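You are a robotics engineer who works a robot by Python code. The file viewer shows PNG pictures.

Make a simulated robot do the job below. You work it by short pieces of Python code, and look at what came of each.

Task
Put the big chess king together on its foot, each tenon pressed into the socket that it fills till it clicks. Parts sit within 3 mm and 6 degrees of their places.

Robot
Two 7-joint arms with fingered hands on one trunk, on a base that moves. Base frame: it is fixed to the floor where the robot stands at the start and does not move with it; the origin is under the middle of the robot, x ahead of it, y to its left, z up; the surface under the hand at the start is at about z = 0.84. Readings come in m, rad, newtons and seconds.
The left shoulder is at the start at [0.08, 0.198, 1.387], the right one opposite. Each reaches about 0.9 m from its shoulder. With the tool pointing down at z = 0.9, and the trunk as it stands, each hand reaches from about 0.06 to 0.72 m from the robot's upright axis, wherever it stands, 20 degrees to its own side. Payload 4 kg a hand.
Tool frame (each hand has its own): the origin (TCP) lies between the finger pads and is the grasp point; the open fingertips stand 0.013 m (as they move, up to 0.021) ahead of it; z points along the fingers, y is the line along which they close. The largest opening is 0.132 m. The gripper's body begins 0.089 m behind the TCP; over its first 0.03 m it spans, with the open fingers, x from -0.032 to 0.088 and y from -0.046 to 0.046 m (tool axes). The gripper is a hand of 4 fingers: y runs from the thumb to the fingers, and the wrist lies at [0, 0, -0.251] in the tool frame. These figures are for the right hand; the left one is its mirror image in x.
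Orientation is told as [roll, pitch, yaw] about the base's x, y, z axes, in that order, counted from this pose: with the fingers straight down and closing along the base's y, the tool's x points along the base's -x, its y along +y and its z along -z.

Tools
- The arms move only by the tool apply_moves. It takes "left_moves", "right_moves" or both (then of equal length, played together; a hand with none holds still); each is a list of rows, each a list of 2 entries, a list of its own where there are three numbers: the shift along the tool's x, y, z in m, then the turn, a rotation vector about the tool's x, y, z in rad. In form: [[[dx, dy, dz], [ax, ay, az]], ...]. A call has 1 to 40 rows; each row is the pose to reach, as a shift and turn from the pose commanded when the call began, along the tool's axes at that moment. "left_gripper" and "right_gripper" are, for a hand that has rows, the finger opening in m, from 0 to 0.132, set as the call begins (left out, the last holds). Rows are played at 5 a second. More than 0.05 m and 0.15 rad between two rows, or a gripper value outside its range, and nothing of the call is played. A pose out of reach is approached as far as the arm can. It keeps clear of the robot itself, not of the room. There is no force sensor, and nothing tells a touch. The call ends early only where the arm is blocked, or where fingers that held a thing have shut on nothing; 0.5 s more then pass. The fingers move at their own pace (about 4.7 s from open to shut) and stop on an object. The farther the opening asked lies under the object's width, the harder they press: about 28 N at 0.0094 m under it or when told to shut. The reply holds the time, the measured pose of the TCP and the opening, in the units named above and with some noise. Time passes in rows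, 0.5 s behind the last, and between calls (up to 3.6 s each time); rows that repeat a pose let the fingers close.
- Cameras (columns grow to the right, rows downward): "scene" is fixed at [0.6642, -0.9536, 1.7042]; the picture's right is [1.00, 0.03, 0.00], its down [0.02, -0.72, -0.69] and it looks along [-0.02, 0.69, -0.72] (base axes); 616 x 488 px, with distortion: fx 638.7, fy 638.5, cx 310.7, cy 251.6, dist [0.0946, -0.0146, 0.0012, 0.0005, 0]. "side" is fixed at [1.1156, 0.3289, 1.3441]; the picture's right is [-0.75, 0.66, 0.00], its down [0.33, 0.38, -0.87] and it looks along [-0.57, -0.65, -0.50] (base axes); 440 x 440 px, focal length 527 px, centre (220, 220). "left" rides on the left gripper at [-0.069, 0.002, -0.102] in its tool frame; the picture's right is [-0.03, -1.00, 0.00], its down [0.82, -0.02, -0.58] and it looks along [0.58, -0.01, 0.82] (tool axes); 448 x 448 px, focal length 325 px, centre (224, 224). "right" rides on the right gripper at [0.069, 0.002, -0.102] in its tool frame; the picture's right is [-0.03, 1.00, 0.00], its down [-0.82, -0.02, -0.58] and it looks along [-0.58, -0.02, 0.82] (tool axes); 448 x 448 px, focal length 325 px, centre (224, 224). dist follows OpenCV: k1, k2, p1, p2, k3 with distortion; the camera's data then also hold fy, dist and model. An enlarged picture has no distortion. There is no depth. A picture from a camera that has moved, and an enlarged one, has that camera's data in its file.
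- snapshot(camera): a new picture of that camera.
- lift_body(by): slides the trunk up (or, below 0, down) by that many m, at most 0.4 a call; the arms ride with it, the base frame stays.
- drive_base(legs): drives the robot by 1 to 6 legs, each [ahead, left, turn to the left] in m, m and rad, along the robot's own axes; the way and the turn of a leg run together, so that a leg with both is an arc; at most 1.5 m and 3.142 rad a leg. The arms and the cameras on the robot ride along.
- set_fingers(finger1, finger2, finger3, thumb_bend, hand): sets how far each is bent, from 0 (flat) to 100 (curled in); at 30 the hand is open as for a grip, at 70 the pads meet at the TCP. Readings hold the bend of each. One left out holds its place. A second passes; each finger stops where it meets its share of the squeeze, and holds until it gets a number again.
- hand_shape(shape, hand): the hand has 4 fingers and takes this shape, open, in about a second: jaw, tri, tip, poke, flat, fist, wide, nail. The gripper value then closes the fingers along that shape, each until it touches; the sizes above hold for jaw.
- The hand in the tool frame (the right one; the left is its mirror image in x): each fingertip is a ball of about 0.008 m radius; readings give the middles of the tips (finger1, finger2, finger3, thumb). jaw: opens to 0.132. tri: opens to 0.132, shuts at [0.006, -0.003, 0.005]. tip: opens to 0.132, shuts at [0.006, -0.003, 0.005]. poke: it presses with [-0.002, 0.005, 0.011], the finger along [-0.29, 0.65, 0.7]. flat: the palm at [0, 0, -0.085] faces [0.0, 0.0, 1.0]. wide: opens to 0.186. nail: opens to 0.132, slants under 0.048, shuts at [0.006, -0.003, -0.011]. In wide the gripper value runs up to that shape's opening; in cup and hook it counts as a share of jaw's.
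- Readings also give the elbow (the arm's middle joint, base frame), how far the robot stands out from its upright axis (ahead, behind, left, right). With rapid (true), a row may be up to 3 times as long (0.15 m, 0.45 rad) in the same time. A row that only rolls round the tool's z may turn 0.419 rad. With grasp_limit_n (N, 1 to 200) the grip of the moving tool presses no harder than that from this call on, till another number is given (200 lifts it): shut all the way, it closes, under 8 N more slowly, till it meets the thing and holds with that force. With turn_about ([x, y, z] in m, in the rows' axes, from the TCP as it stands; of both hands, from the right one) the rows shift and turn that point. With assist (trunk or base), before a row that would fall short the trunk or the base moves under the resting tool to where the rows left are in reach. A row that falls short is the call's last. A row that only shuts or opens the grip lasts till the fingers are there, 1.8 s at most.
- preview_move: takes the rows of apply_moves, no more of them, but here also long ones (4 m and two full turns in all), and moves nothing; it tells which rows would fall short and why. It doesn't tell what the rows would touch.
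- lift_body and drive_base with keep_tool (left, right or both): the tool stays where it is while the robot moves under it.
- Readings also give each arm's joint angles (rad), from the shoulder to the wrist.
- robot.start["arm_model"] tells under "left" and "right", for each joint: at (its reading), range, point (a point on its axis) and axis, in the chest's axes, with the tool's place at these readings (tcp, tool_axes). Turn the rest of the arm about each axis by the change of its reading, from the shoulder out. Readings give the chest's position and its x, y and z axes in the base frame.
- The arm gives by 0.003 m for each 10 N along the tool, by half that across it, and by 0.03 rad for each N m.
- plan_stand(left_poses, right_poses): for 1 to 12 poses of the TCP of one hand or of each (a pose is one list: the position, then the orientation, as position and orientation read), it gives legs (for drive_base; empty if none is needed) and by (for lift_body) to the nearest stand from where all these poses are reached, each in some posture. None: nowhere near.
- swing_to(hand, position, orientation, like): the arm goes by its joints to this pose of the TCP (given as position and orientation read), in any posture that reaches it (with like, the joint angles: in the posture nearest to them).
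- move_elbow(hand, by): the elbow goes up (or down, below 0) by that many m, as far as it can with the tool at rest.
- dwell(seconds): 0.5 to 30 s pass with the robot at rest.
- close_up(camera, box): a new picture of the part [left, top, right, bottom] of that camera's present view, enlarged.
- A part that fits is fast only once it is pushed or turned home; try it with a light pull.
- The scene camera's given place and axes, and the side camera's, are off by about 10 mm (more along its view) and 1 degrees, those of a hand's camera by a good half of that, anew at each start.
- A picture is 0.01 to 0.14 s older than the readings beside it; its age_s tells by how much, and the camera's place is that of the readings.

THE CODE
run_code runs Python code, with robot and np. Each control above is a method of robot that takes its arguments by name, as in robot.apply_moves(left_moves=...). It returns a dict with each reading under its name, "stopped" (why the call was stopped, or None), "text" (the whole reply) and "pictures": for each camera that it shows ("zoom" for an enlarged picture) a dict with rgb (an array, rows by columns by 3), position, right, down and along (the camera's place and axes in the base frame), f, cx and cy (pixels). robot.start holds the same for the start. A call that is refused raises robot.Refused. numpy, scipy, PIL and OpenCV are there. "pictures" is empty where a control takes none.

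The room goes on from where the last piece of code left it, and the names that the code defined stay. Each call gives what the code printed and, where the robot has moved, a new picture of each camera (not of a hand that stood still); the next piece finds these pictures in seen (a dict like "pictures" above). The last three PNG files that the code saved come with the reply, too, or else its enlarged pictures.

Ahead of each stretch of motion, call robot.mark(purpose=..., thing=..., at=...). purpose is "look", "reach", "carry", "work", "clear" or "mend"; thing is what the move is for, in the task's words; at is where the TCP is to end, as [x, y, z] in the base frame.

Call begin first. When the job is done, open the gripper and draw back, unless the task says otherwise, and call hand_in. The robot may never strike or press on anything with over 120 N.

Request:
begin()

```text
The code runs in /workdir/runs/start0.
time_s: 0.0
left_position: [0.635, 0.0545, 1.0537]
left_orientation: [0.0, -0.001, 0.0]
left_grip_width: 0.1319
left_shape: jaw
left_bend: [30.0, 30.0, 30.0, 30.0]
left_fingertips: [[-0.0176, 0.073, 0.0052], [0.0181, 0.0742, 0.0053], [0.0181, -0.0741, 0.0045], [-0.0182, -0.074, 0.0049]]
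left_joint angles: [-0.25, 0.979, -0.218, 1.297, 1.868, 2.838, -2.595]
left_elbow: [0.3528, 0.131, 1.1994]
right_position: [0.3997, -0.7278, 0.9847]
right_orientation: [0.001, 0.002, 0.0]
right_grip_width: 0.132
right_shape: jaw
right_bend: [30.0, 30.0, 30.0, 30.0]
right_fingertips: [[0.0177, 0.0734, 0.0051], [-0.0182, 0.0742, 0.0054], [-0.0183, -0.0739, 0.0054], [0.0176, -0.0741, 0.0051]]
right_joint angles: [1.03, 1.012, 0.091, 0.536, 2.478, 2.005, -0.124]
right_elbow: [0.2386, -0.4621, 1.2534]
trunk travel left (down, up): [-0.796, 0.044]
robot x, y, heading: [-0.0003, -0.0004, 0.002]
stands out: [0.729, 0.275, 0.277, 0.811]
chest position: [0.0033, -0.0021, 1.3873]
chest axes: [[1.0, 0.0, -0.003], [0.0, 1.0, 0.0022], [0.003, -0.0022, 1.0]]
at 0 s; pictures: scene, right, left, side
```

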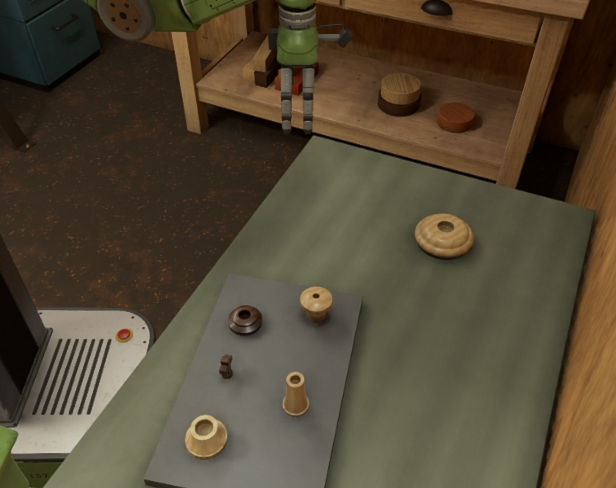

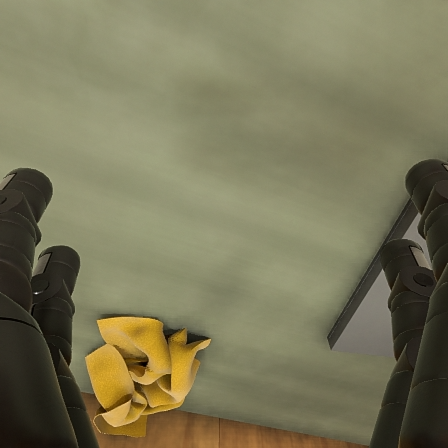

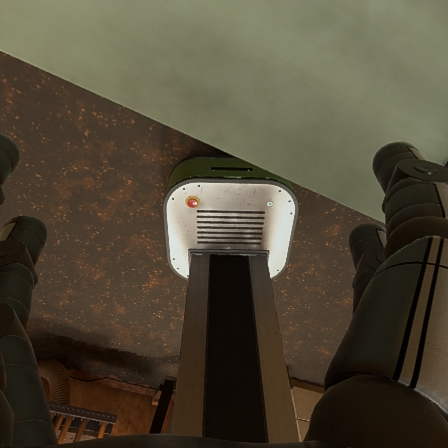

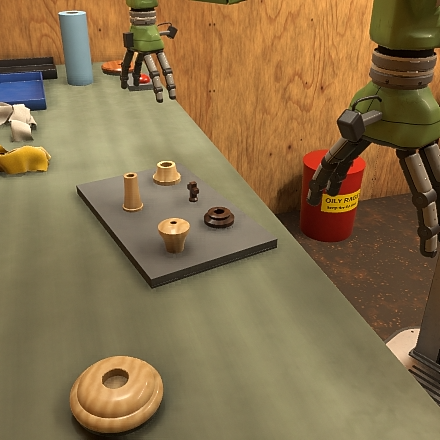

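```python
from PIL import Image
import json
print(robot.start.keys())
print(robot.start['arm_model'])
for c,p in robot.start['pictures'].items():
    print(c,{k:v for k,v in p.items() if k!='rgb'})
z1=robot.close_up(camera='scene',box=[170,270,370,470])
z2=robot.close_up(camera='side',box=[105,135,245,275])
z3=robot.close_up(camera='side',box=[56,320,176,440])
for z in (z1,z2,z3):
    p=z['pictures']['zoom']; print({k:v for k,v in p.items() if k!='rgb'},p['rgb'].shape)
```

```text
dict_keys(['stopped', 'text', 'time_s', 'left_position', 'left_orientation', 'left_grip_width', 'left_shape', 'left_bend', 'left_fingertips', 'left_joint angles', 'left_elbow', 'right_position', 'right_orientation', 'right_grip_width', 'right_shape', 'right_bend', 'right_fingertips', 'right_joint angles', 'right_elbow', 'trunk travel left (down, up)', 'robot x, y, heading', 'stands out', 'chest position', 'chest axes', 'pictures', 'arm_model'])
{'left': {'at': [-0.24871, 0.97913, -0.21886, 1.29748, 1.86837, 2.83843, -2.59565], 'range': [[-1.8675, 1.8675], [-1.15192, 2.16421], [-0.45379, 1.65806], [0.03491, 2.56563], [-2.86234, 2.86234], [-2.86234, 2.86234], [-3.00197, 3.00197]], 'point': [[0.0756, 0.2008, 0.1], [0.0759, 0.2006, -0.0001], [0.2112, 0.1661, -0.0933], [0.349, 0.131, -0.1897], [0.4489, 0.1056, -0.1755], [0.6264, 0.0607, -0.0778], [0.6267, 0.0604, -0.1478]], 'axis': [[-0.003, 0.0022, 1.0], [-0.2462, -0.9692, 0.0014], [-0.2462, -0.9692, 0.0014], [-0.2462, -0.9692, 0.0014], [-0.8552, 0.2166, -0.4708], [-0.7428, 0.4514, 0.4945], [-0.0053, 0.0038, 1.0]], 'slides': [False, False, False, False, False, False, False], 'tcp': [0.6277, 0.0597, -0.3291], 'tool_axes': [[-1.0, -0.0002, -0.0053], [-0.0002, 1.0, -0.0038], [0.0053, -0.0038, -1.0]]}, 'right': {'at': [1.03062, 1.01264, 0.09111, 0.53494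, 2.47784, 2.00573, -0.12444], 'range': [[-1.8675, 1.8675], [-1.15192, 2.16421], [-0.45379, 1.65806], [0.03491, 2.56563], [-2.86234, 2.86234], [-2.86234, 2.86234], [-3.00197, 3.00197]], 'point': [[0.0756, -0.1942, 0.1009], [0.0759, -0.1945, 0.0008], [0.1494, -0.3168, -0.0877], [0.235, -0.4594, -0.1306], [0.2864, -0.5451, -0.1595], [0.3929, -0.7226, -0.1448], [0.3932, -0.7228, -0.2148]], 'axis': [[0.003, -0.0022, -1.0], [-0.8576, -0.5144, -0.0014], [-0.8576, -0.5144, -0.0014], [-0.8576, -0.5144, -0.0014], [0.513, -0.8555, 0.0712], [0.8617, -0.1092, -0.4955], [0.005, -0.0034, -1.0]], 'slides': [False, False, False, False, False, False, False], 'tcp': [0.3941, -0.7234, -0.3961], 'tool_axes': [[-1.0, 0.0001, -0.005], [0.0001, 1.0, -0.0034], [0.005, -0.0034, -1.0]]}}
scene {'position': array([ 0.6642, -0.9536,  1.7042]), 'right': array([0.9997, 0.0256, 0.    ]), 'down': array([ 0.0185, -0.7232, -0.6904]), 'along': array([-0.0177,  0.6901, -0.7235]), 'f': 638.7, 'cx': 310.7, 'cy': 251.6, 'fy': 638.5, 'dist': array([ 0.0946, -0.0146,  0.0012,  0.0005,  0.    ]), 'model': 'radial', 'age_s': 0.083}
right {'position': array([ 0.3328, -0.726 ,  1.0861]), 'right': array([2.620e-02, 9.997e-01, 9.000e-04]), 'down': array([ 0.8164, -0.022 ,  0.5771]), 'along': array([ 0.577 , -0.0144, -0.8166]), 'f': 325.0, 'cx': 224.0, 'cy': 224.0, 'age_s': 0.036}
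left {'position': array([0.7019, 0.0567, 1.1562]), 'right': array([ 0.0239, -0.9997,  0.0012]), 'down': array([-0.8155, -0.0189,  0.5785]), 'along': array([-0.5782, -0.0148, -0.8157]), 'f': 325.0, 'cx': 224.0, 'cy': 224.0, 'age_s': 0.034}
side {'position': array([1.1156, 0.3289, 1.3441]), 'right': array([-0.7486,  0.663 ,  0.    ]), 'down': array([ 0.3326,  0.3755, -0.8651]), 'along': array([-0.5736, -0.6476, -0.5017]), 'f': 527.4, 'cx': 220.0, 'cy': 220.0, 'age_s': 0.09}
{'position': array([ 0.6642, -0.9536,  1.7042]), 'right': array([0.9997, 0.0256, 0.    ]), 'down': array([ 0.0185, -0.7232, -0.6904]), 'along': array([-0.0177,  0.6901, -0.7235]), 'f': 1576.4, 'cx': 407.7, 'cy': -45.2, 'age_s': 0.083} (488, 616, 3)
{'position': array([1.1156, 0.3289, 1.3441]), 'right': array([-0.7486,  0.663 ,  0.    ]), 'down': array([ 0.3326,  0.3755, -0.8651]), 'along': array([-0.5736, -0.6476, -0.5017]), 'f': 1657.5, 'cx': 361.4, 'cy': 267.1, 'age_s': 0.09} (440, 440, 3)
{'position': array([1.1156, 0.3289, 1.3441]), 'right': array([-0.7486,  0.663 ,  0.    ]), 'down': array([ 0.3326,  0.3755, -0.8651]), 'along': array([-0.5736, -0.6476, -0.5017]), 'f': 1933.8, 'cx': 601.3, 'cy': -366.7, 'age_s': 0.09} (440, 440, 3)
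at 0 s; pictures: 002_zoom.png, 003_zoom.png, 004_zoom.png
```

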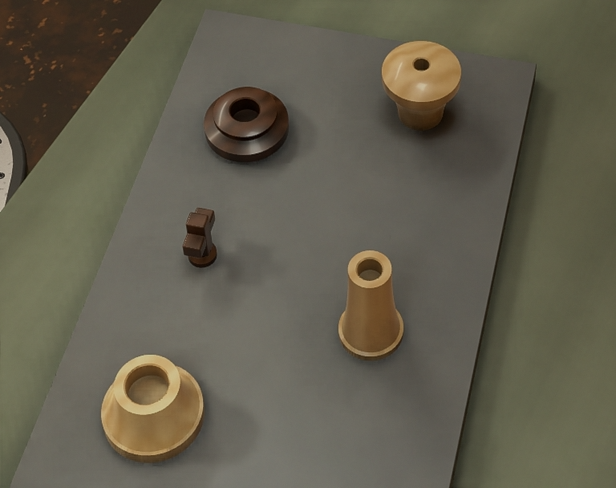

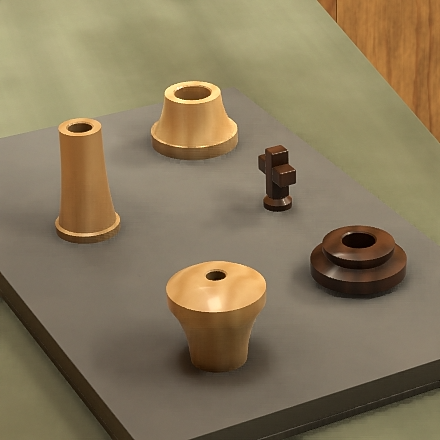

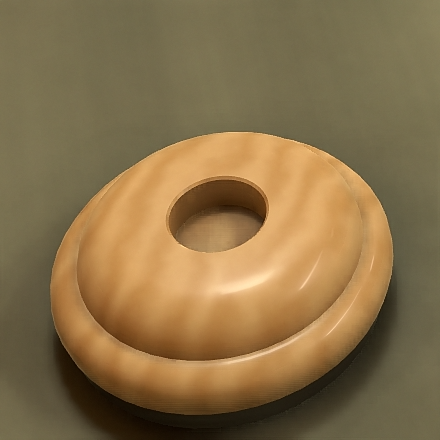

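```python
import cv2
Z={}
def zoom(name,cam,cx,cy,w):
    if cam=='scene':
        h=w*488/616
    else: h=w
    r=robot.close_up(camera=cam,box=[cx-w/2,cy-h/2,cx+w/2,cy+h/2])
    p=r['pictures']['zoom']; Z[name]=p
    return p
def mont(names,fn,cols=3):
    ims=[Z[n]['rgb'] if isinstance(n,str) else n for n in names]
    h=max(i.shape[0] for i in ims); w=max(i.shape[1] for i in ims)
    rows=(len(ims)+cols-1)//cols
    M=np.zeros((rows*h,cols*w,3),np.uint8)
    for k,i in enumerate(ims):
        M[(k//cols)*h:(k//cols)*h+i.shape[0],(k%cols)*w:(k%cols)*w+i.shape[1]]=i
    Image.fromarray(M).save(fn)
sc={'foot':(444,236),'bell':(206,437),'shaft':(295,394),'collar':(245,320),'crown':(316,304),'cross':(226,367)}
sd={'foot':(116,394,110),'bell':(167,173,74),'shaft':(132,192,74),'collar':(219,217,74),'crown':(174,235,74),'cross':(193,191,74)}
for n,(x,y) in sc.items(): zoom('sc_'+n,'scene',x,y,103)
for n,(x,y,w) in sd.items():
    zoom('sd_'+n,'side',x,min(y,440-w/2),w)
mont(['sc_'+n for n in sc],'a.png'); mont(['sd_'+n for n in sc],'b.png')
for n,p in Z.items(): print(n,p['f'],p['cx'],p['cy'],p['rgb'].shape)
```

```text
sc_foot 3823.7 -485.2 336.9 (488, 616, 3)
sc_bell 3856.3 933.5 -862.3 (488, 616, 3)
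sc_shaft 3834.7 401.9 -605.5 (488, 616, 3)
sc_collar 3827.5 700.5 -164.6 (488, 616, 3)
sc_crown 3822.4 276.5 -69.2 (488, 616, 3)
sc_cross 3840.8 814.5 -446.0 (488, 616, 3)
sd_foot 2109.6 636.0 -440.0 (440, 440, 3)
sd_bell 3135.8 535.1 499.5 (440, 440, 3)
sd_shaft 3135.8 743.2 386.5 (440, 440, 3)
sd_collar 3135.8 225.9 237.8 (440, 440, 3)
sd_crown 3135.8 493.5 130.8 (440, 440, 3)
sd_cross 3135.8 380.5 392.4 (440, 440, 3)
at 0 s; pictures: a.png, b.png
```

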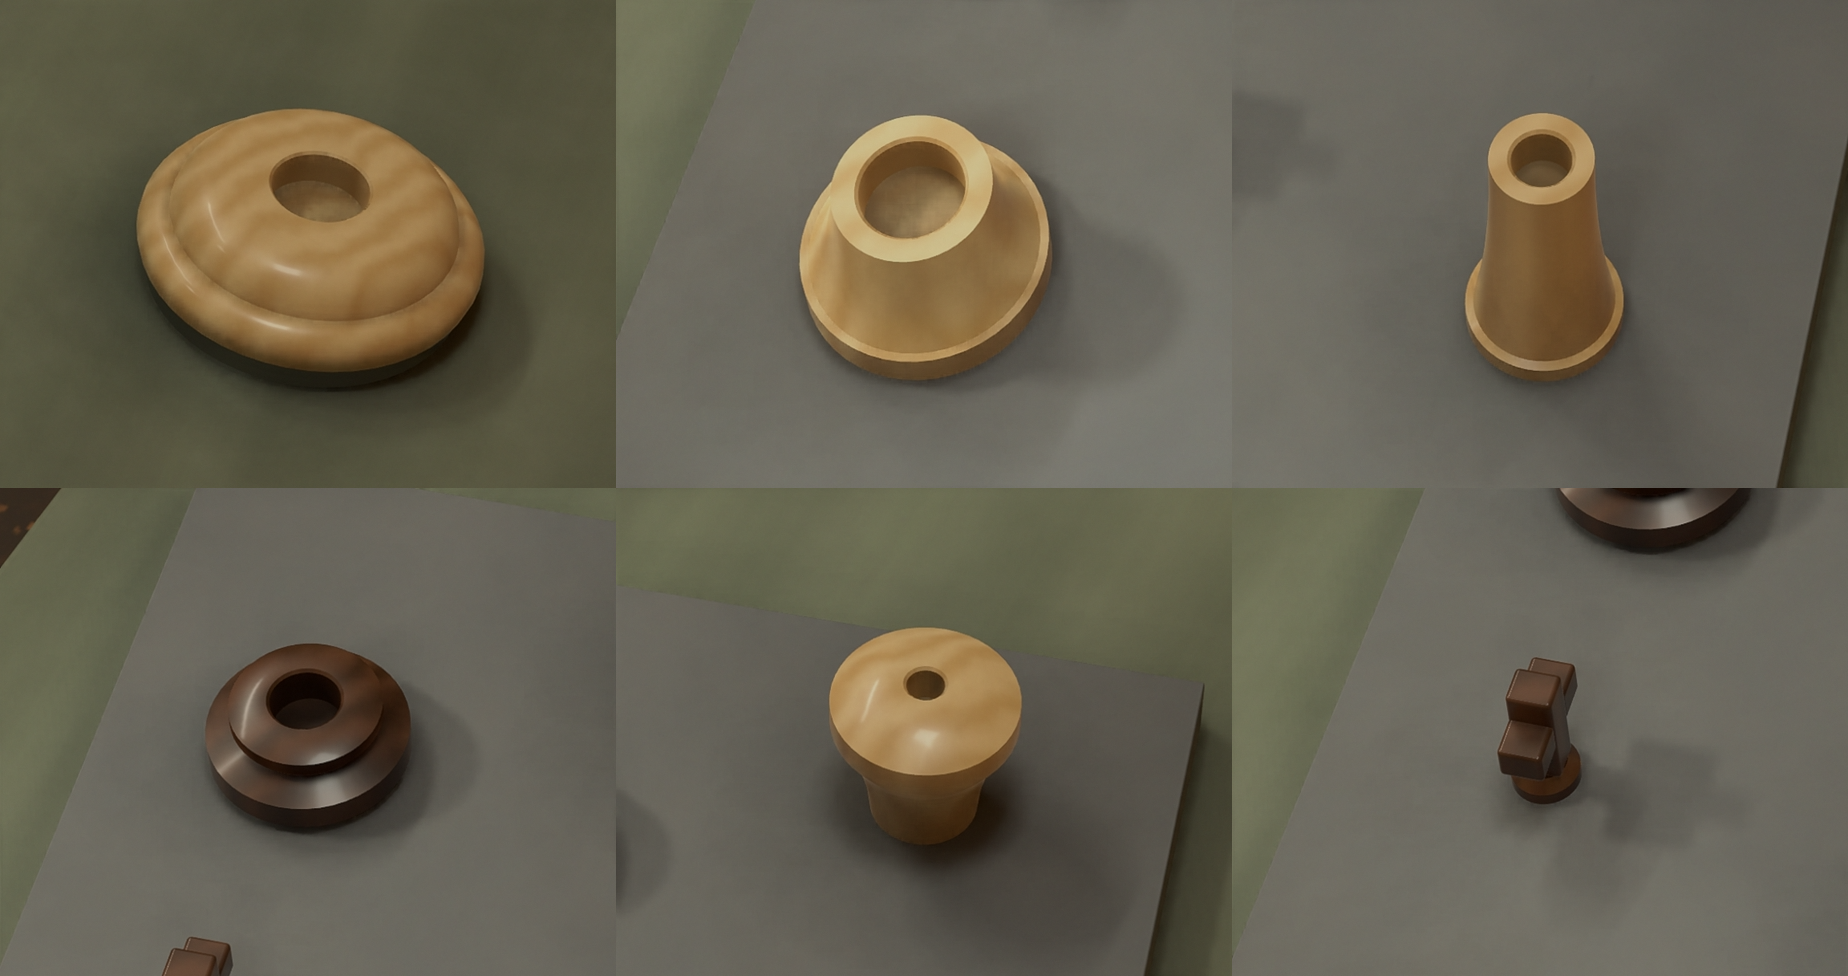

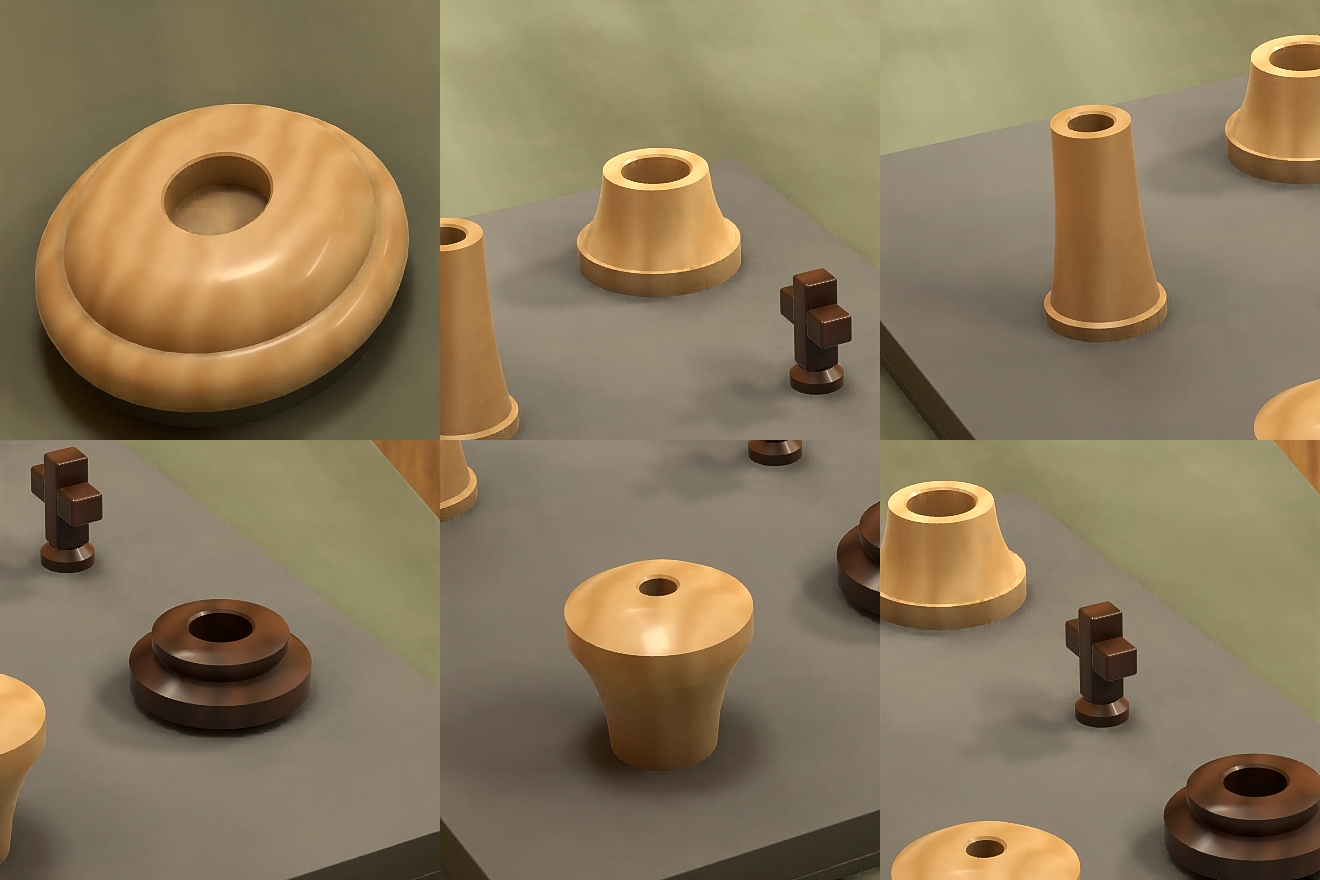

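```python
def ray(p,u,v):
    if 'dist' in p and p['dist'] is not None:
        K=np.array([[p['f'],0,p['cx']],[0,p['fy'],p['cy']],[0,0,1]])
        x,y=cv2.undistortPoints(np.array([[[u,v]]],float),K,np.array(p['dist']))[0,0]
    else:
        x=(u-p['cx'])/p['f']; y=(v-p['cy'])/p['f']
    d=x*np.array(p['right'])+y*np.array(p['down'])+np.array(p['along'])
    return np.array(p['position']),d/np.linalg.norm(d)
def proj(p,X):
    X=np.atleast_2d(X)-p['position']
    c=np.stack([X@p['right'],X@p['down'],X@p['along']],1)
    x=c[:,0]/c[:,2];y=c[:,1]/c[:,2]
    if 'dist' in p and p['dist'] is not None:
        k1,k2,p1,p2,k3=p['dist'];r2=x*x+y*y;k=1+k1*r2+k2*r2**2+k3*r2**3
        x,y=x*k+2*p1*x*y+p2*(r2+2*x*x), y*k+p1*(r2+2*y*y)+2*p2*x*y
        return np.stack([x*p['f']+p['cx'],y*p['fy']+p['cy']],1)
    return np.stack([x*p['f']+p['cx'],y*p['f']+p['cy']],1)
def tri(rays):
    A=np.zeros((3,3));b=np.zeros(3)
    for o,d in rays:
        M=np.eye(3)-np.outer(d,d);A+=M;b+=M@o
    X=np.linalg.solve(A,b)
    return X,[np.linalg.norm(np.cross(X-o,d)) for o,d in rays]
def onz(p,u,v,z):
    o,d=ray(p,u,v);return o+d*(z-o[2])/d[2]
px={'foot':((320,187),(218,193),101,111),'bell':((296,188),(216,169),113,79),'shaft':((309,158),(211,121),67,53),'collar':((304,211),(220,186),76,68),'crown':((308,195),(218,146),42,42),'cross':((302,201),(220,170),50,40)}
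for n,(a,b,wa,wb) in px.items():
    X,e=tri([ray(Z['sc_'+n],*a),ray(Z['sd_'+n],*b)])
    pa,pb=Z['sc_'+n],Z['sd_'+n]
    print(n,X.round(4),np.round(e,4),round(wa/pa['f']*((X-pa['position'])@pa['along']),4),round(wb/pb['f']*((X-pb['position'])@pb['along']),4))
zoom('sc_L','scene',300,90,130); zoom('sd_L','side',365,180,150); zoom('sd_R','side',148,62,90)
mont(['sc_L','sd_L','sd_R'],'a.png')
```

```text
foot [ 0.903  -0.0868  0.8666] [0.0086 0.0086] 0.0317 0.0332
bell [ 0.5104 -0.518   0.8845] [0.0068 0.0068] 0.0263 0.0284
shaft [ 0.6354 -0.4594  0.9181] [0.0069 0.0069] 0.0159 0.0169
collar [ 0.5446 -0.3091  0.8703] [0.0072 0.0072] 0.0209 0.0212
crown [ 0.662  -0.2903  0.8995] [0.0073 0.0073] 0.0114 0.0118
cross [ 0.5262 -0.4083  0.8868] [0.0067 0.0067] 0.0126 0.0133
at 0 s; pictures: a.png
```

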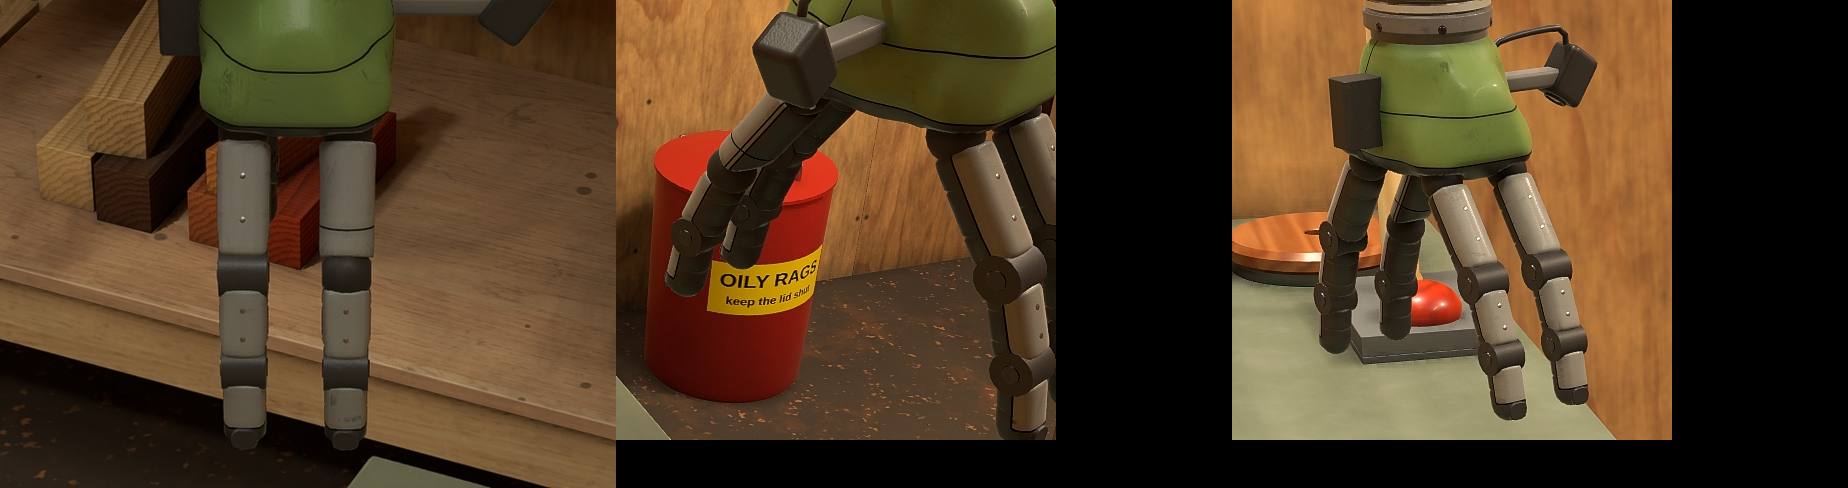

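```python
from scipy.spatial.transform import Rotation as Rot
R0=np.diag([-1.,1,-1])
def Rori(o): return Rot.from_euler('xyz',o).as_matrix()@R0
def ori_of(R): return Rot.from_matrix(R@R0.T).as_euler('xyz')
def tips(r,h):
    return np.array(r[h+'_position'])+np.array(r[h+'_fingertips'])@Rori(r[h+'_orientation']).T
S=robot.start
zoom('sc_L','scene',298,115,103); zoom('sd_L','side',328,185,74); zoom('sd_L2','side',403,235,74); zoom('sd_R','side',148,80,74)
def draw(p,Xs,rad=0.008,col=(255,0,0),im=None):
    im=p['rgb'].copy() if im is None else im
    for X in np.atleast_2d(Xs):
        u=proj(p,X)[0]; r=rad*p['f']/((X-p['position'])@p['along'])
        cv2.circle(im,(int(round(u[0])),int(round(u[1]))),max(1,int(round(r))),col,1)
    return im
mont([draw(Z['sc_L'],tips(S,'left')),draw(Z['sd_L'],tips(S,'left')),draw(Z['sd_L2'],tips(S,'left')),draw(Z['sd_R'],tips(S,'right'))],'a.png',cols=2)
for n,h in (('sc_L','left'),('sd_L','left'),('sd_L2','left'),('sd_R','right')): print(n,proj(Z[n],tips(S,h)).round(1).tolist())
ps=S['pictures']
for u in [(313,137),(45,488),(594,210),(536,488)]: print(onz(ps['scene'],*u,0.835).round(3))
for u in [(229,275),(361,295),(145,480)]: print(onz(ps['scene'],*u,0.85).round(3))
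for u in [(277,239),(151,280),(77,186),(179,163)]: print(onz(ps['side'],*u,0.85).round(3))
zoom('sc_c1','scene',229,275,103);zoom('sc_c2','scene',361,295,103);zoom('sc_c3','scene',160,447,103)
zoom('sd_c1','side',270,240,74);zoom('sd_c2','side',151,280,74);zoom('sd_c4','side',85,188,74)
mont(['sc_c1','sc_c2','sc_c3','sd_c1','sd_c2','sd_c4'],'b.png')
zoom('r_c4','right',345,330,80)
mont(['r_c4'],'c.png',1)
```

```text
sc_L [[434.4, 25.8], [322.7, 22.6], [304.1, 292.3], [428.2, 295.0]]
sd_L [[805.3, 578.4], [915.3, 510.3], [254.1, 230.4], [142.9, 285.0]]
sd_L2 [[359.4, 281.1], [469.4, 213.0], [-191.8, -66.9], [-303.0, -12.3]]
sd_R [[388.4, 299.1], [316.2, 318.4], [106.1, 239.8], [177.2, 223.3]]
[0.639 0.234 0.835]
[ 0.292 -0.579  0.835]
[1.197 0.003 0.835]
[ 0.962 -0.563  0.835]
[ 0.499 -0.2    0.85 ]
[ 0.733 -0.241  0.85 ]
[ 0.429 -0.574  0.85 ]
[ 0.52  -0.193  0.85 ]
[ 0.755 -0.241  0.85 ]
[ 0.681 -0.615  0.85 ]
[ 0.448 -0.566  0.85 ]
at 0 s; pictures: a.png, b.png, c.png
```

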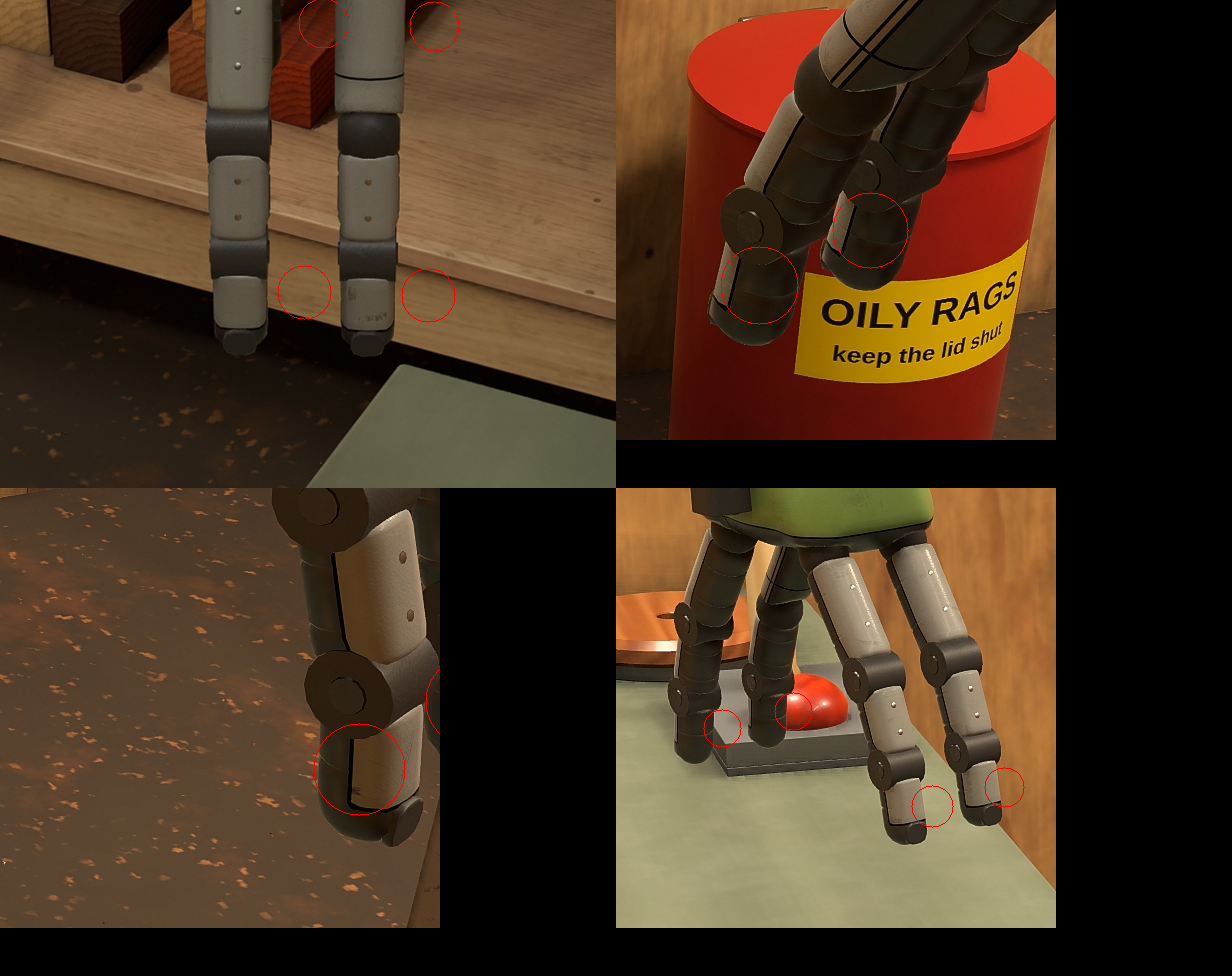

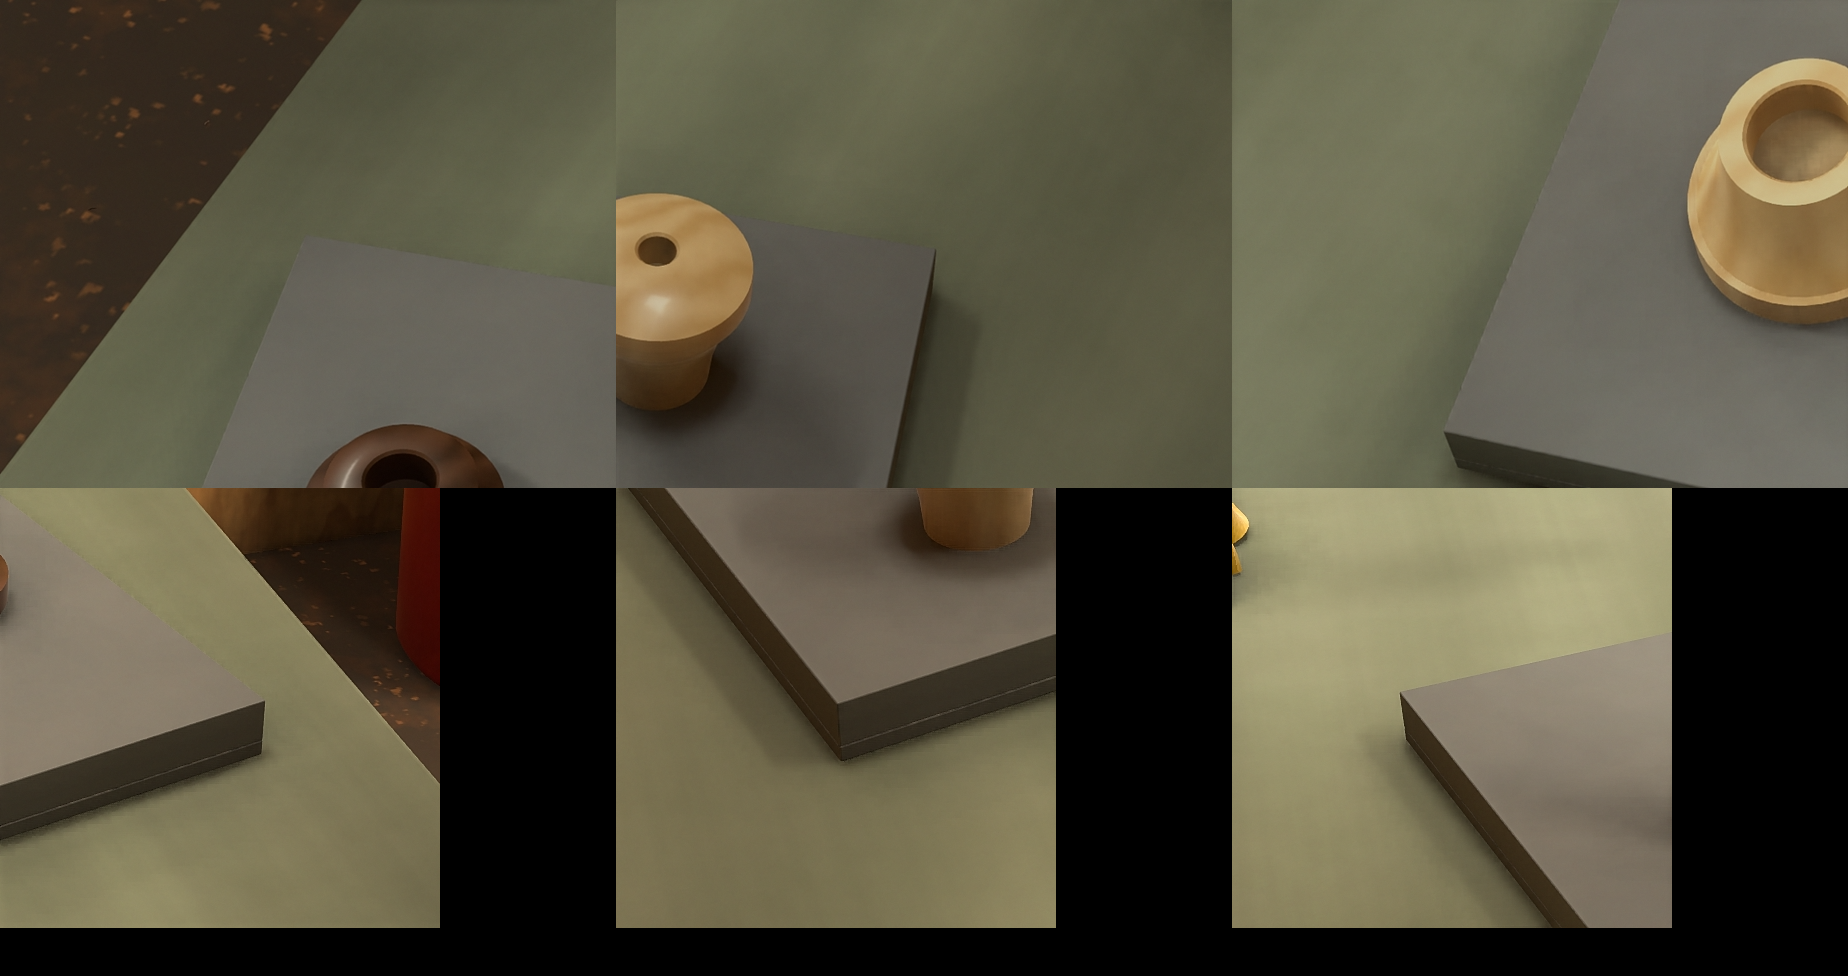

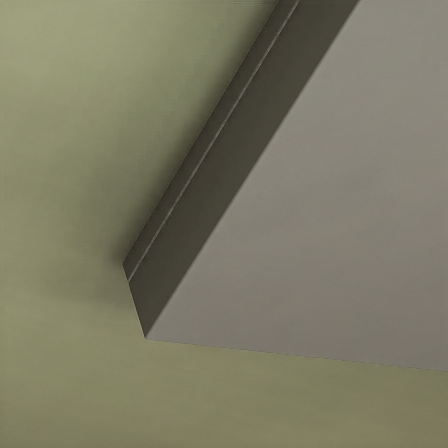

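```python
from scipy.optimize import least_squares
def meta(p): return {k:v for k,v in p.items() if k!='rgb'}
CAL={c:np.zeros(6) for c in ('scene','side','right','left')}
def corr(p,cam,cal=None):
    x=(CAL if cal is None else cal)[cam]
    B=np.stack([p['right'],p['down'],p['along']],1)
    U,_,Vt=np.linalg.svd(B);B=U@Vt
    B2=B@Rot.from_rotvec(x[3:]).as_matrix()
    q=dict(p);q['position']=np.array(p['position'])+B@x[:3]
    q['right'],q['down'],q['along']=B2.T
    return q
def camof(n): return {'sc':'scene','sd':'side','r':'right','l':'left'}[n.split('_')[0]]
def C(n): return corr(Z[n],camof(n))
KN=[] # (pic, X, uv, sigma m)
tl,tr=tips(S,'left'),tips(S,'right')
KN+=[('sc_L',tl[2],(240,322),.001),('sc_L',tl[3],(367,324),.001),('sd_L',tl[3],(137,308),.001),('sd_L',tl[2],(246,254),.001),('sd_L2',tl[0],(362,307),.001)]
KN+=[('sd_R',tr[0],(364,319),.001),('sd_R',tr[1],(289,336),.001),('sd_R',tr[2],(77,257),.001),('sd_R',tr[3],(151,241),.001)]
OB=[]
for n,(a,b,_,_) in px.items(): OB+=[('sc_'+n,n,a,.0004),('sd_'+n,n,b,.0004)]
OB+=[('sc_c1','c1',(305,237),.0005),('sd_c1','c1',(265,214),.0004),('sc_c2','c2',(320,249),.0004),('sd_c2','c2',(222,216),.0004),('sc_c3','c3',(212,431),.0004),('sd_bell','c3',(298,160),.001),('sd_c4','c4',(168,205),.0004),('r_c4','c4',(145,338),.0005),
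('sd_c1','b1',(261,266),.0005),('sd_c2','b2',(225,273),.0005),('sc_c3','b3',(226,467),.0005),('sd_c4','b4',(175,252),.0005),('r_c4','b4',(122,264),.0005)]
PT={n:tri([ray(Z['sc_'+n],*px[n][0]),ray(Z['sd_'+n],*px[n][1])])[0] for n in px}
BD=np.array([0.59,-0.405,-0.19,0.24,0.38,0.85,0.835])
def board(b):
    c,s=np.cos(b[2]),np.sin(b[2]);o={}
    for i,(sx,sy) in zip('1234',((-1,1),(1,1),(-1,-1),(1,-1))):
        x=b[0]+c*sx*b[3]/2-s*sy*b[4]/2;y=b[1]+s*sx*b[3]/2+c*sy*b[4]/2
        o['c'+i]=np.array([x,y,b[5]]);o['b'+i]=np.array([x,y,b[6]])
    return o
def bundle(verbose=True):
    global BD
    cams=list(CAL);names=list(PT)
    x0=np.concatenate([CAL[c] for c in cams]+[PT[n] for n in names]+[BD])
    def unpack(x):
        cal={c:x[6*i:6*i+6] for i,c in enumerate(cams)}
        P={n:x[24+3*i:27+3*i] for i,n in enumerate(names)};P.update(board(x[-7:]))
        return cal,P
    def f(x):
        cal,P=unpack(x);r=[];cache={}
        for pic,X,uv,s in KN+OB:
            if isinstance(X,str):X=P[X]
            if pic not in cache: cache[pic]=corr(Z[pic],camof(pic),cal)
            q=cache[pic]
            r+=list((proj(q,X)[0]-uv)*((X-q['position'])@q['along'])/q['f']/s)
        for c in cams:
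            k=1 if c in('scene','side') else .6
            r+=list(cal[c]/(k*np.array([.006,.006,.01,.01,.01,.01])))
        return np.array(r)
    s=least_squares(f,x0,x_scale=0.01)
    cal,P=unpack(s.x);CAL.update(cal);BD=s.x[-7:]
    for n in names:PT[n]=P[n]
    sd_=np.sqrt(np.diag(np.linalg.inv(s.jac.T@s.jac)))
    if verbose:
        print('cost',s.cost,len(s.fun)-len(x0))
        for c in cams:print(c,CAL[c].round(4))
        for i,n in enumerate(names):print(n,PT[n].round(4),sd_[24+3*i:27+3*i].round(4))
        print(BD.round(4),sd_[-7:].round(4))
        for i,o in enumerate(KN+OB):
            if np.abs(s.fun[2*i:2*i+2]).max()>1.8: print('  big',o[0],o[1],s.fun[2*i:2*i+2].round(1))
bundle()
q=corr(ps['scene'],'scene')
for u in [(313,137),(45,488),(594,210),(536,488)]: print(onz(q,*u,BD[6]).round(3))
Image.fromarray(cv2.resize(ps['left']['rgb'],None,fx=2,fy=2)).save('a.png')
zoom('sc_base','scene',110,390,240); mont(['sc_base'],'b.png',1)
```

```text
cost 7.603112325457708 43
scene [ 0.0019 -0.0026  0.0106  0.0067  0.0124  0.0109]
side [-0.0069 -0.      0.0049  0.0072  0.014  -0.003 ]
right [ 0.0015 -0.0023  0.0004  0.0027  0.0016 -0.0013]
left [-0. -0.  0. -0. -0. -0.]
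foot [ 0.909  -0.0837  0.8781] [0.0012 0.0011 0.0012]
bell [ 0.5168 -0.5041  0.8954] [0.0011 0.0018 0.001 ]
shaft [ 0.6406 -0.448   0.9275] [0.0008 0.0017 0.0009]
collar [ 0.5539 -0.2979  0.8824] [0.0009 0.0011 0.001 ]
crown [ 0.6696 -0.2808  0.9101] [0.0007 0.0012 0.0009]
cross [ 0.5341 -0.3958  0.898 ] [0.001  0.0014 0.001 ]
[ 0.5944 -0.3979 -0.2029  0.2397  0.3786  0.8586  0.8404] [0.0008 0.0015 0.0016 0.001  0.0014 0.0011 0.0012]
[0.661 0.245 0.84 ]
[ 0.305 -0.562  0.84 ]
[1.213 0.005 0.84 ]
[ 0.968 -0.556  0.84 ]
Traceback (most recent call last):
  File "code5", line 65, in <module>
    zoom('sc_base','scene',110,390,240); mont(['sc_base'],'b.png',1)
    ~~~~^^^^^^^^^^^^^^^^^^^^^^^^^^^^^^^
  File "code2", line 8, in zoom
    r=robot.close_up(camera=cam,box=[cx-w/2,cy-h/2,cx+w/2,cy+h/2])
Refused: -10.0 is not a number from 0 to 616
at 0 s; pictures: a.png
```

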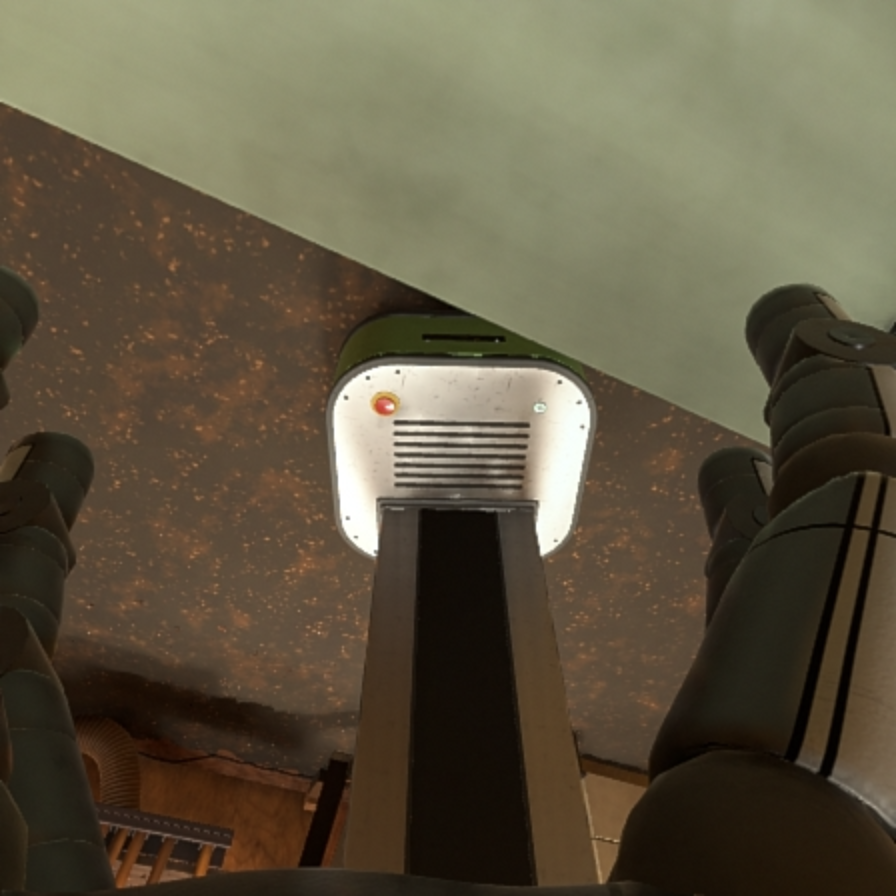

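```python
qs=corr(ps['scene'],'scene');qd=corr(ps['side'],'side')
X,e=tri([ray(qs,124,334),ray(ps['left'],192.5,203)]);print('btn',X,e)
for u in [(230,180),(165,210),(297,210)]: print(onz(ps['left'],*u,X[2]-0.01).round(3))
print('red button',onz(qd,143,84,0.86),'roll',onz(qd,79,82,0.84),'rag',onz(qd,25,165,0.85),'can',onz(qd,332,160,0.4))
AM=S['arm_model']
def fk(h,q,chest=np.array([0,0,1.387]),A=np.eye(3),full=False):
    m=AM[h];R=np.eye(3);t=np.zeros(3);pts=[];axs=[]
    for i in range(7):
        p=np.array(m['point'][i]);a=np.array(m['axis'][i]);a=a/np.linalg.norm(a)
        pts.append(A@(R@p+t)+chest);axs.append(A@R@a)
        Ri=Rot.from_rotvec(a*(q[i]-m['at'][i])).as_matrix()
        t=R@(p-Ri@p)+t;R=R@Ri
    P=A@(R@np.array(m['tcp'])+t)+chest;Rt=A@R@np.array(m['tool_axes']).T
    return (P,Rt,np.array(pts),np.array(axs)) if full else (P,Rt)
def ik(h,P,Rt,q0,chest,A):
    lo,hi=np.array(AM[h]['range']).T
    def f(q):
        p,R=fk(h,q,chest,A);return np.r_[(p-P)*10,Rot.from_matrix(R@Rt.T).as_rotvec(),(q-q0)*0.003]
    s=least_squares(f,np.clip(q0,lo+.051,hi-.051),bounds=(lo+.05,hi-.05));return s.x,np.linalg.norm(s.fun[:3])/10,np.linalg.norm(s.fun[3:6])
poses=[[*PT['bell'][:2],0.87,0,0,-0.4],[*PT['foot'][:2],0.89,0,0,-0.4],[*PT['foot'][:2],1.15,0,0,-0.4],[*PT['collar'][:2],0.87,0,0,-0.4]]
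print(robot.plan_stand(left_poses=poses)['text'])
print(robot.plan_stand(right_poses=poses)['text'])
# profile from silhouettes in the side view
def prof(n,pic,u,v):
    o,d=ray(C(pic),u,v);c=PT[n]
    t=((c-o)[:2]@d[:2])/(d[:2]@d[:2]);X=o+t*d
    return round(float(np.linalg.norm((X-c)[:2])),4),round(float(X[2]-BD[5]),4)
for n,L in {'bell':[(163,170),(269,168),(160,195),(154,215),(137,243),(300,238),(139,265),(301,260)],'shaft':[(171,122),(252,119),(174,200),(262,196),(173,290),(277,285),(164,304),(286,297),(166,318),(287,310)],'collar':[(152,192),(288,192),(152,202),(288,202),(129,222),(311,222),(130,243),(311,243)],'crown':[(124,171),(313,165),(127,195),(313,188),(150,240),(292,235),(164,275),(281,270),(170,305),(278,300)],'cross':[(195,268),(248,267),(195,275)]}.items():
    print(n,round(PT[n][2]-BD[5],4),[prof(n,'sd_'+n,*u) for u in L])
```

```text
btn [0.1313538  0.14656744 0.23210254] [np.float64(0.0010201147207209123), np.float64(0.0010201147207209613)]
[0.214 0.025 0.222]
[0.094 0.243 0.222]
[ 0.104 -0.208  0.222]
red button [ 0.12509719 -1.15340575  0.86      ] roll [ 0.24022841 -1.38025495  0.84      ] rag [ 0.70101231 -0.79609531  0.85      ] can [-0.7461954  -0.96990992  0.4       ]
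legs: [[0.225, -0.075, 0.0], [0.0, 0.0, -1.047]]
by: 0.0
legs: [[0.225, 0.0, 0.0], [0.0, 0.0, 0.524]]
by: 0.0
bell 0.0367 [(0.0184, 0.0372), (0.0186, 0.0366), (0.02, 0.0277), (0.0224, 0.0202), (0.029, 0.0097), (0.0288, 0.0093), (0.0287, 0.001), (0.0289, 0.0007)]
shaft 0.0689 [(0.0122, 0.0695), (0.0127, 0.0687), (0.0134, 0.0426), (0.0141, 0.0419), (0.0162, 0.0108), (0.0167, 0.0098), (0.0195, 0.0061), (0.0193, 0.0053), (0.0192, 0.0009), (0.0194, 0.0005)]
collar 0.0237 [(0.0209, 0.0216), (0.0205, 0.022), (0.0209, 0.0181), (0.0206, 0.0186), (0.028, 0.0112), (0.0278, 0.0119), (0.0277, 0.0038), (0.028, 0.0045)]
crown 0.0515 [(0.0262, 0.0452), (0.0258, 0.0447), (0.0257, 0.0374), (0.0256, 0.0373), (0.0201, 0.0224), (0.0195, 0.022), (0.0167, 0.0105), (0.0161, 0.0105), (0.0154, 0.0004), (0.0151, 0.0005)]
cross 0.0393 [(0.0087, 0.0037), (0.0088, 0.0037), (0.0088, 0.0011)]
at 0 s; pictures: scene, side
```

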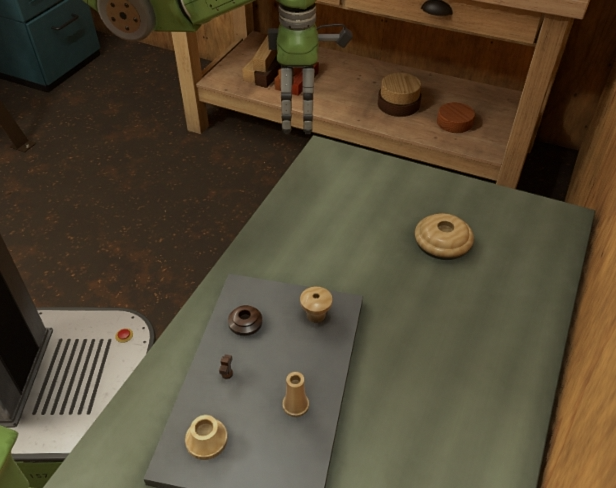

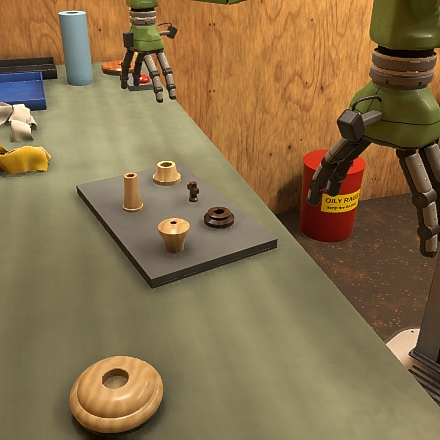

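```python
for a,b in (((268,251),(216,211)),):
    pass
qq=C('sc_cross')
zt=PT['cross'][2]
print([onz(qq,u,v,zt).round(4) for u,v in [(285,181),(328,186),(319,223),(275,216)]])
print([onz(qq,u,v,zt-0.0095).round(4) for u,v in [(300,170),(343,176),(310,273),(266,266)]])
qq=C('sd_cross')
print([onz(qq,u,v,zt).round(4) for u,v in [(199,167),(228,161),(242,171),(213,178)]])
print([onz(qq,u,v,zt-0.0095).round(4) for u,v in [(186,181),(257,207),(227,215)]])
ql=np.array(S['left_joint angles'])
for (bx,by,hd,dz) in [(0.21,-0.06,-0.9,0),(0.21,-0.06,-0.9,-0.08),(0.22,-0.04,-1.0,0),(0.22,-0.04,-0.8,-0.08)]:
    A=Rot.from_euler('z',hd).as_matrix();ch=np.array([bx,by,1.387+dz]);print((bx,by,hd,dz),'n',round(.915*bx-.404*by,3))
    q=ql.copy();q[6]=-0.3;q[5]=2.0
    for n,z in [('bell',1.0),('bell',.885),('foot',.895),('foot',1.15),('collar',1.05),('collar',.87),('crown',1.1),('cross',.88)]:
        q,e1,e2=ik('left',np.r_[PT[n][:2],z],Rori([0,0,1.37]),q,ch,A);print('  ',n,z,q.round(2),round(e1,4),round(e2,3),fk('left',q,ch,A,True)[2][3].round(2))
```

```text
[array([ 0.5294, -0.3899,  0.898 ]), array([ 0.5403, -0.3913,  0.898 ]), array([ 0.5391, -0.4024,  0.898 ]), array([ 0.528 , -0.4004,  0.898 ])]
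[array([ 0.5312, -0.38  ,  0.8885]), array([ 0.5423, -0.3817,  0.8885]), array([ 0.5369, -0.4107,  0.8885]), array([ 0.5257, -0.4088,  0.8885])]
[array([ 0.5377, -0.402 ,  0.898 ]), array([ 0.5276, -0.3993,  0.898 ]), array([ 0.529 , -0.3905,  0.898 ]), array([ 0.5395, -0.3927,  0.898 ])]
[array([ 0.5352, -0.4121,  0.8885]), array([ 0.53  , -0.3819,  0.8885]), array([ 0.5411, -0.3838,  0.8885])]
(0.21, -0.06, -0.9, 0) n 0.216
   bell 1.0 [-0.47  0.62  0.06  1.36  1.89  2.81 -0.08] 0.0 0.0 [ 0.46 -0.22  1.14]
   bell 0.885 [-0.47  0.62 -0.1   1.21  2.39  2.15  0.42] 0.0 0.0 [ 0.46 -0.2   1.12]
   foot 0.895 [ 0.72  0.52 -0.    1.28  2.33  2.26 -0.84] 0.0 0.0 [ 0.61 -0.03  1.11]
   foot 1.15 [ 0.72  0.34  1.4   0.3   1.89  2.81 -1.27] 0.0 0.0 [ 0.63 -0.03  1.29]
   collar 1.05 [-0.24 -0.72  1.61  1.19  1.89  2.81 -0.31] 0.0012 0.032 [ 0.43 -0.03  1.18]
   collar 0.87 [-0.24 -0.54  1.05  1.21  2.41  2.12  0.21] 0.0 0.0 [ 0.43 -0.02  1.11]
   crown 1.1 [ 0.06 -0.53  1.61  1.11  1.89  2.81 -0.61] 0.006 0.145 [ 0.47 -0.06  1.19]
   cross 0.88 [-0.38 -0.17  0.89  0.99  2.4   2.14  0.34] 0.0 0.0 [ 0.45 -0.1   1.12]
(0.21, -0.06, -0.9, -0.08) n 0.216
   bell 1.0 [-0.47  0.36  0.95  0.73  1.89  2.81 -0.08] 0.0 0.0 [ 0.46 -0.22  1.14]
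   bell 0.885 [-0.47  0.35  0.62  0.89  2.26  2.36  0.29] 0.0 0.0 [ 0.46 -0.21  1.08]
   foot 0.895 [ 0.72  0.2   0.9   0.74  2.27  2.34 -0.89] 0.0 0.0 [ 0.61 -0.03  1.1 ]
   foot 1.15 [ 0.72  0.45  1.61  0.08  1.89  2.81 -1.27] 0.0023 0.088 [ 0.62 -0.03  1.27]
   collar 1.05 [-0.24  0.1   1.61  0.08  1.88  2.81 -0.31] 0.1068 0.25 [ 0.49 -0.16  1.2 ]
   collar 0.87 [-0.24 -0.69  1.4   1.14  2.27  2.34  0.07] 0.0 0.0 [ 0.43 -0.02  1.07]
   crown 1.1 [ 0.06 -0.6   1.61  1.43  1.89  2.81 -0.61] 0.0133 0.393 [ 0.46 -0.05  1.11]
   cross 0.88 [-0.38 -0.14  0.93  1.16  2.1   2.57  0.04] 0.0 0.0 [ 0.45 -0.11  1.05]
(0.22, -0.04, -1.0, 0) n 0.217
   bell 1.0 [-0.4   0.83 -0.4   1.64  1.89  2.81 -0.05] 0.0016 0.02 [ 0.47 -0.22  1.14]
   bell 0.885 [-0.4   0.76 -0.4   1.38  2.39  2.16  0.45] 0.0 0.0 [ 0.46 -0.2   1.12]
   foot 0.895 [ 0.82  0.67 -0.4   1.56  2.29  2.31 -0.87] 0.0 0.0 [ 0.61 -0.03  1.1 ]
   foot 1.15 [ 0.82  0.25  1.52  0.28  1.89  2.81 -1.27] 0.0 0.0 [ 0.63 -0.03  1.29]
   collar 1.05 [-0.18 -0.76  1.61  1.23  1.89  2.81 -0.27] 0.0014 0.036 [ 0.44 -0.03  1.18]
   collar 0.87 [-0.18 -0.57  1.05  1.23  2.41  2.12  0.25] 0.0 0.0 [ 0.44 -0.01  1.11]
   crown 1.1 [ 0.13 -0.59  1.61  1.19  1.89  2.81 -0.58] 0.0062 0.159 [ 0.47 -0.05  1.19]
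   cross 0.88 [-0.32 -0.18  0.89  1.02  2.39  2.15  0.37] 0.0 0.0 [ 0.46 -0.1   1.12]
(0.22, -0.04, -0.8, -0.08) n 0.217
   bell 1.0 [-0.59  0.65  0.53  0.87  1.89  2.81 -0.06] 0.0 0.0 [ 0.47 -0.22  1.14]
   bell 0.885 [-0.59  0.64  0.25  0.93  2.3   2.3   0.35] 0.0 0.0 [ 0.46 -0.2   1.1 ]
   foot 0.895 [ 0.54  0.29  0.71  0.9   2.21  2.42 -0.87] 0.0 0.0 [ 0.62 -0.01  1.08]
   foot 1.15 [ 0.54  0.49  1.56  0.08  1.89  2.81 -1.2 ] 0.0022 0.081 [ 0.62 -0.01  1.27]
   collar 1.05 [-0.39  0.15  1.61  0.08  1.89  2.81 -0.26] 0.0778 0.204 [ 0.48 -0.13  1.21]
   collar 0.87 [-0.39 -0.54  1.41  0.95  2.31  2.29  0.15] 0.0 0.0 [ 0.44 -0.02  1.08]
   crown 1.1 [-0.11 -0.43  1.61  1.22  1.89  2.81 -0.54] 0.0133 0.351 [ 0.48 -0.03  1.12]
   cross 0.88 [-0.51  0.01  0.9   1.    2.19  2.46  0.16] 0.0 0.0 [ 0.46 -0.11  1.06]
at 0 s; pictures: none, as the robot has not moved
```

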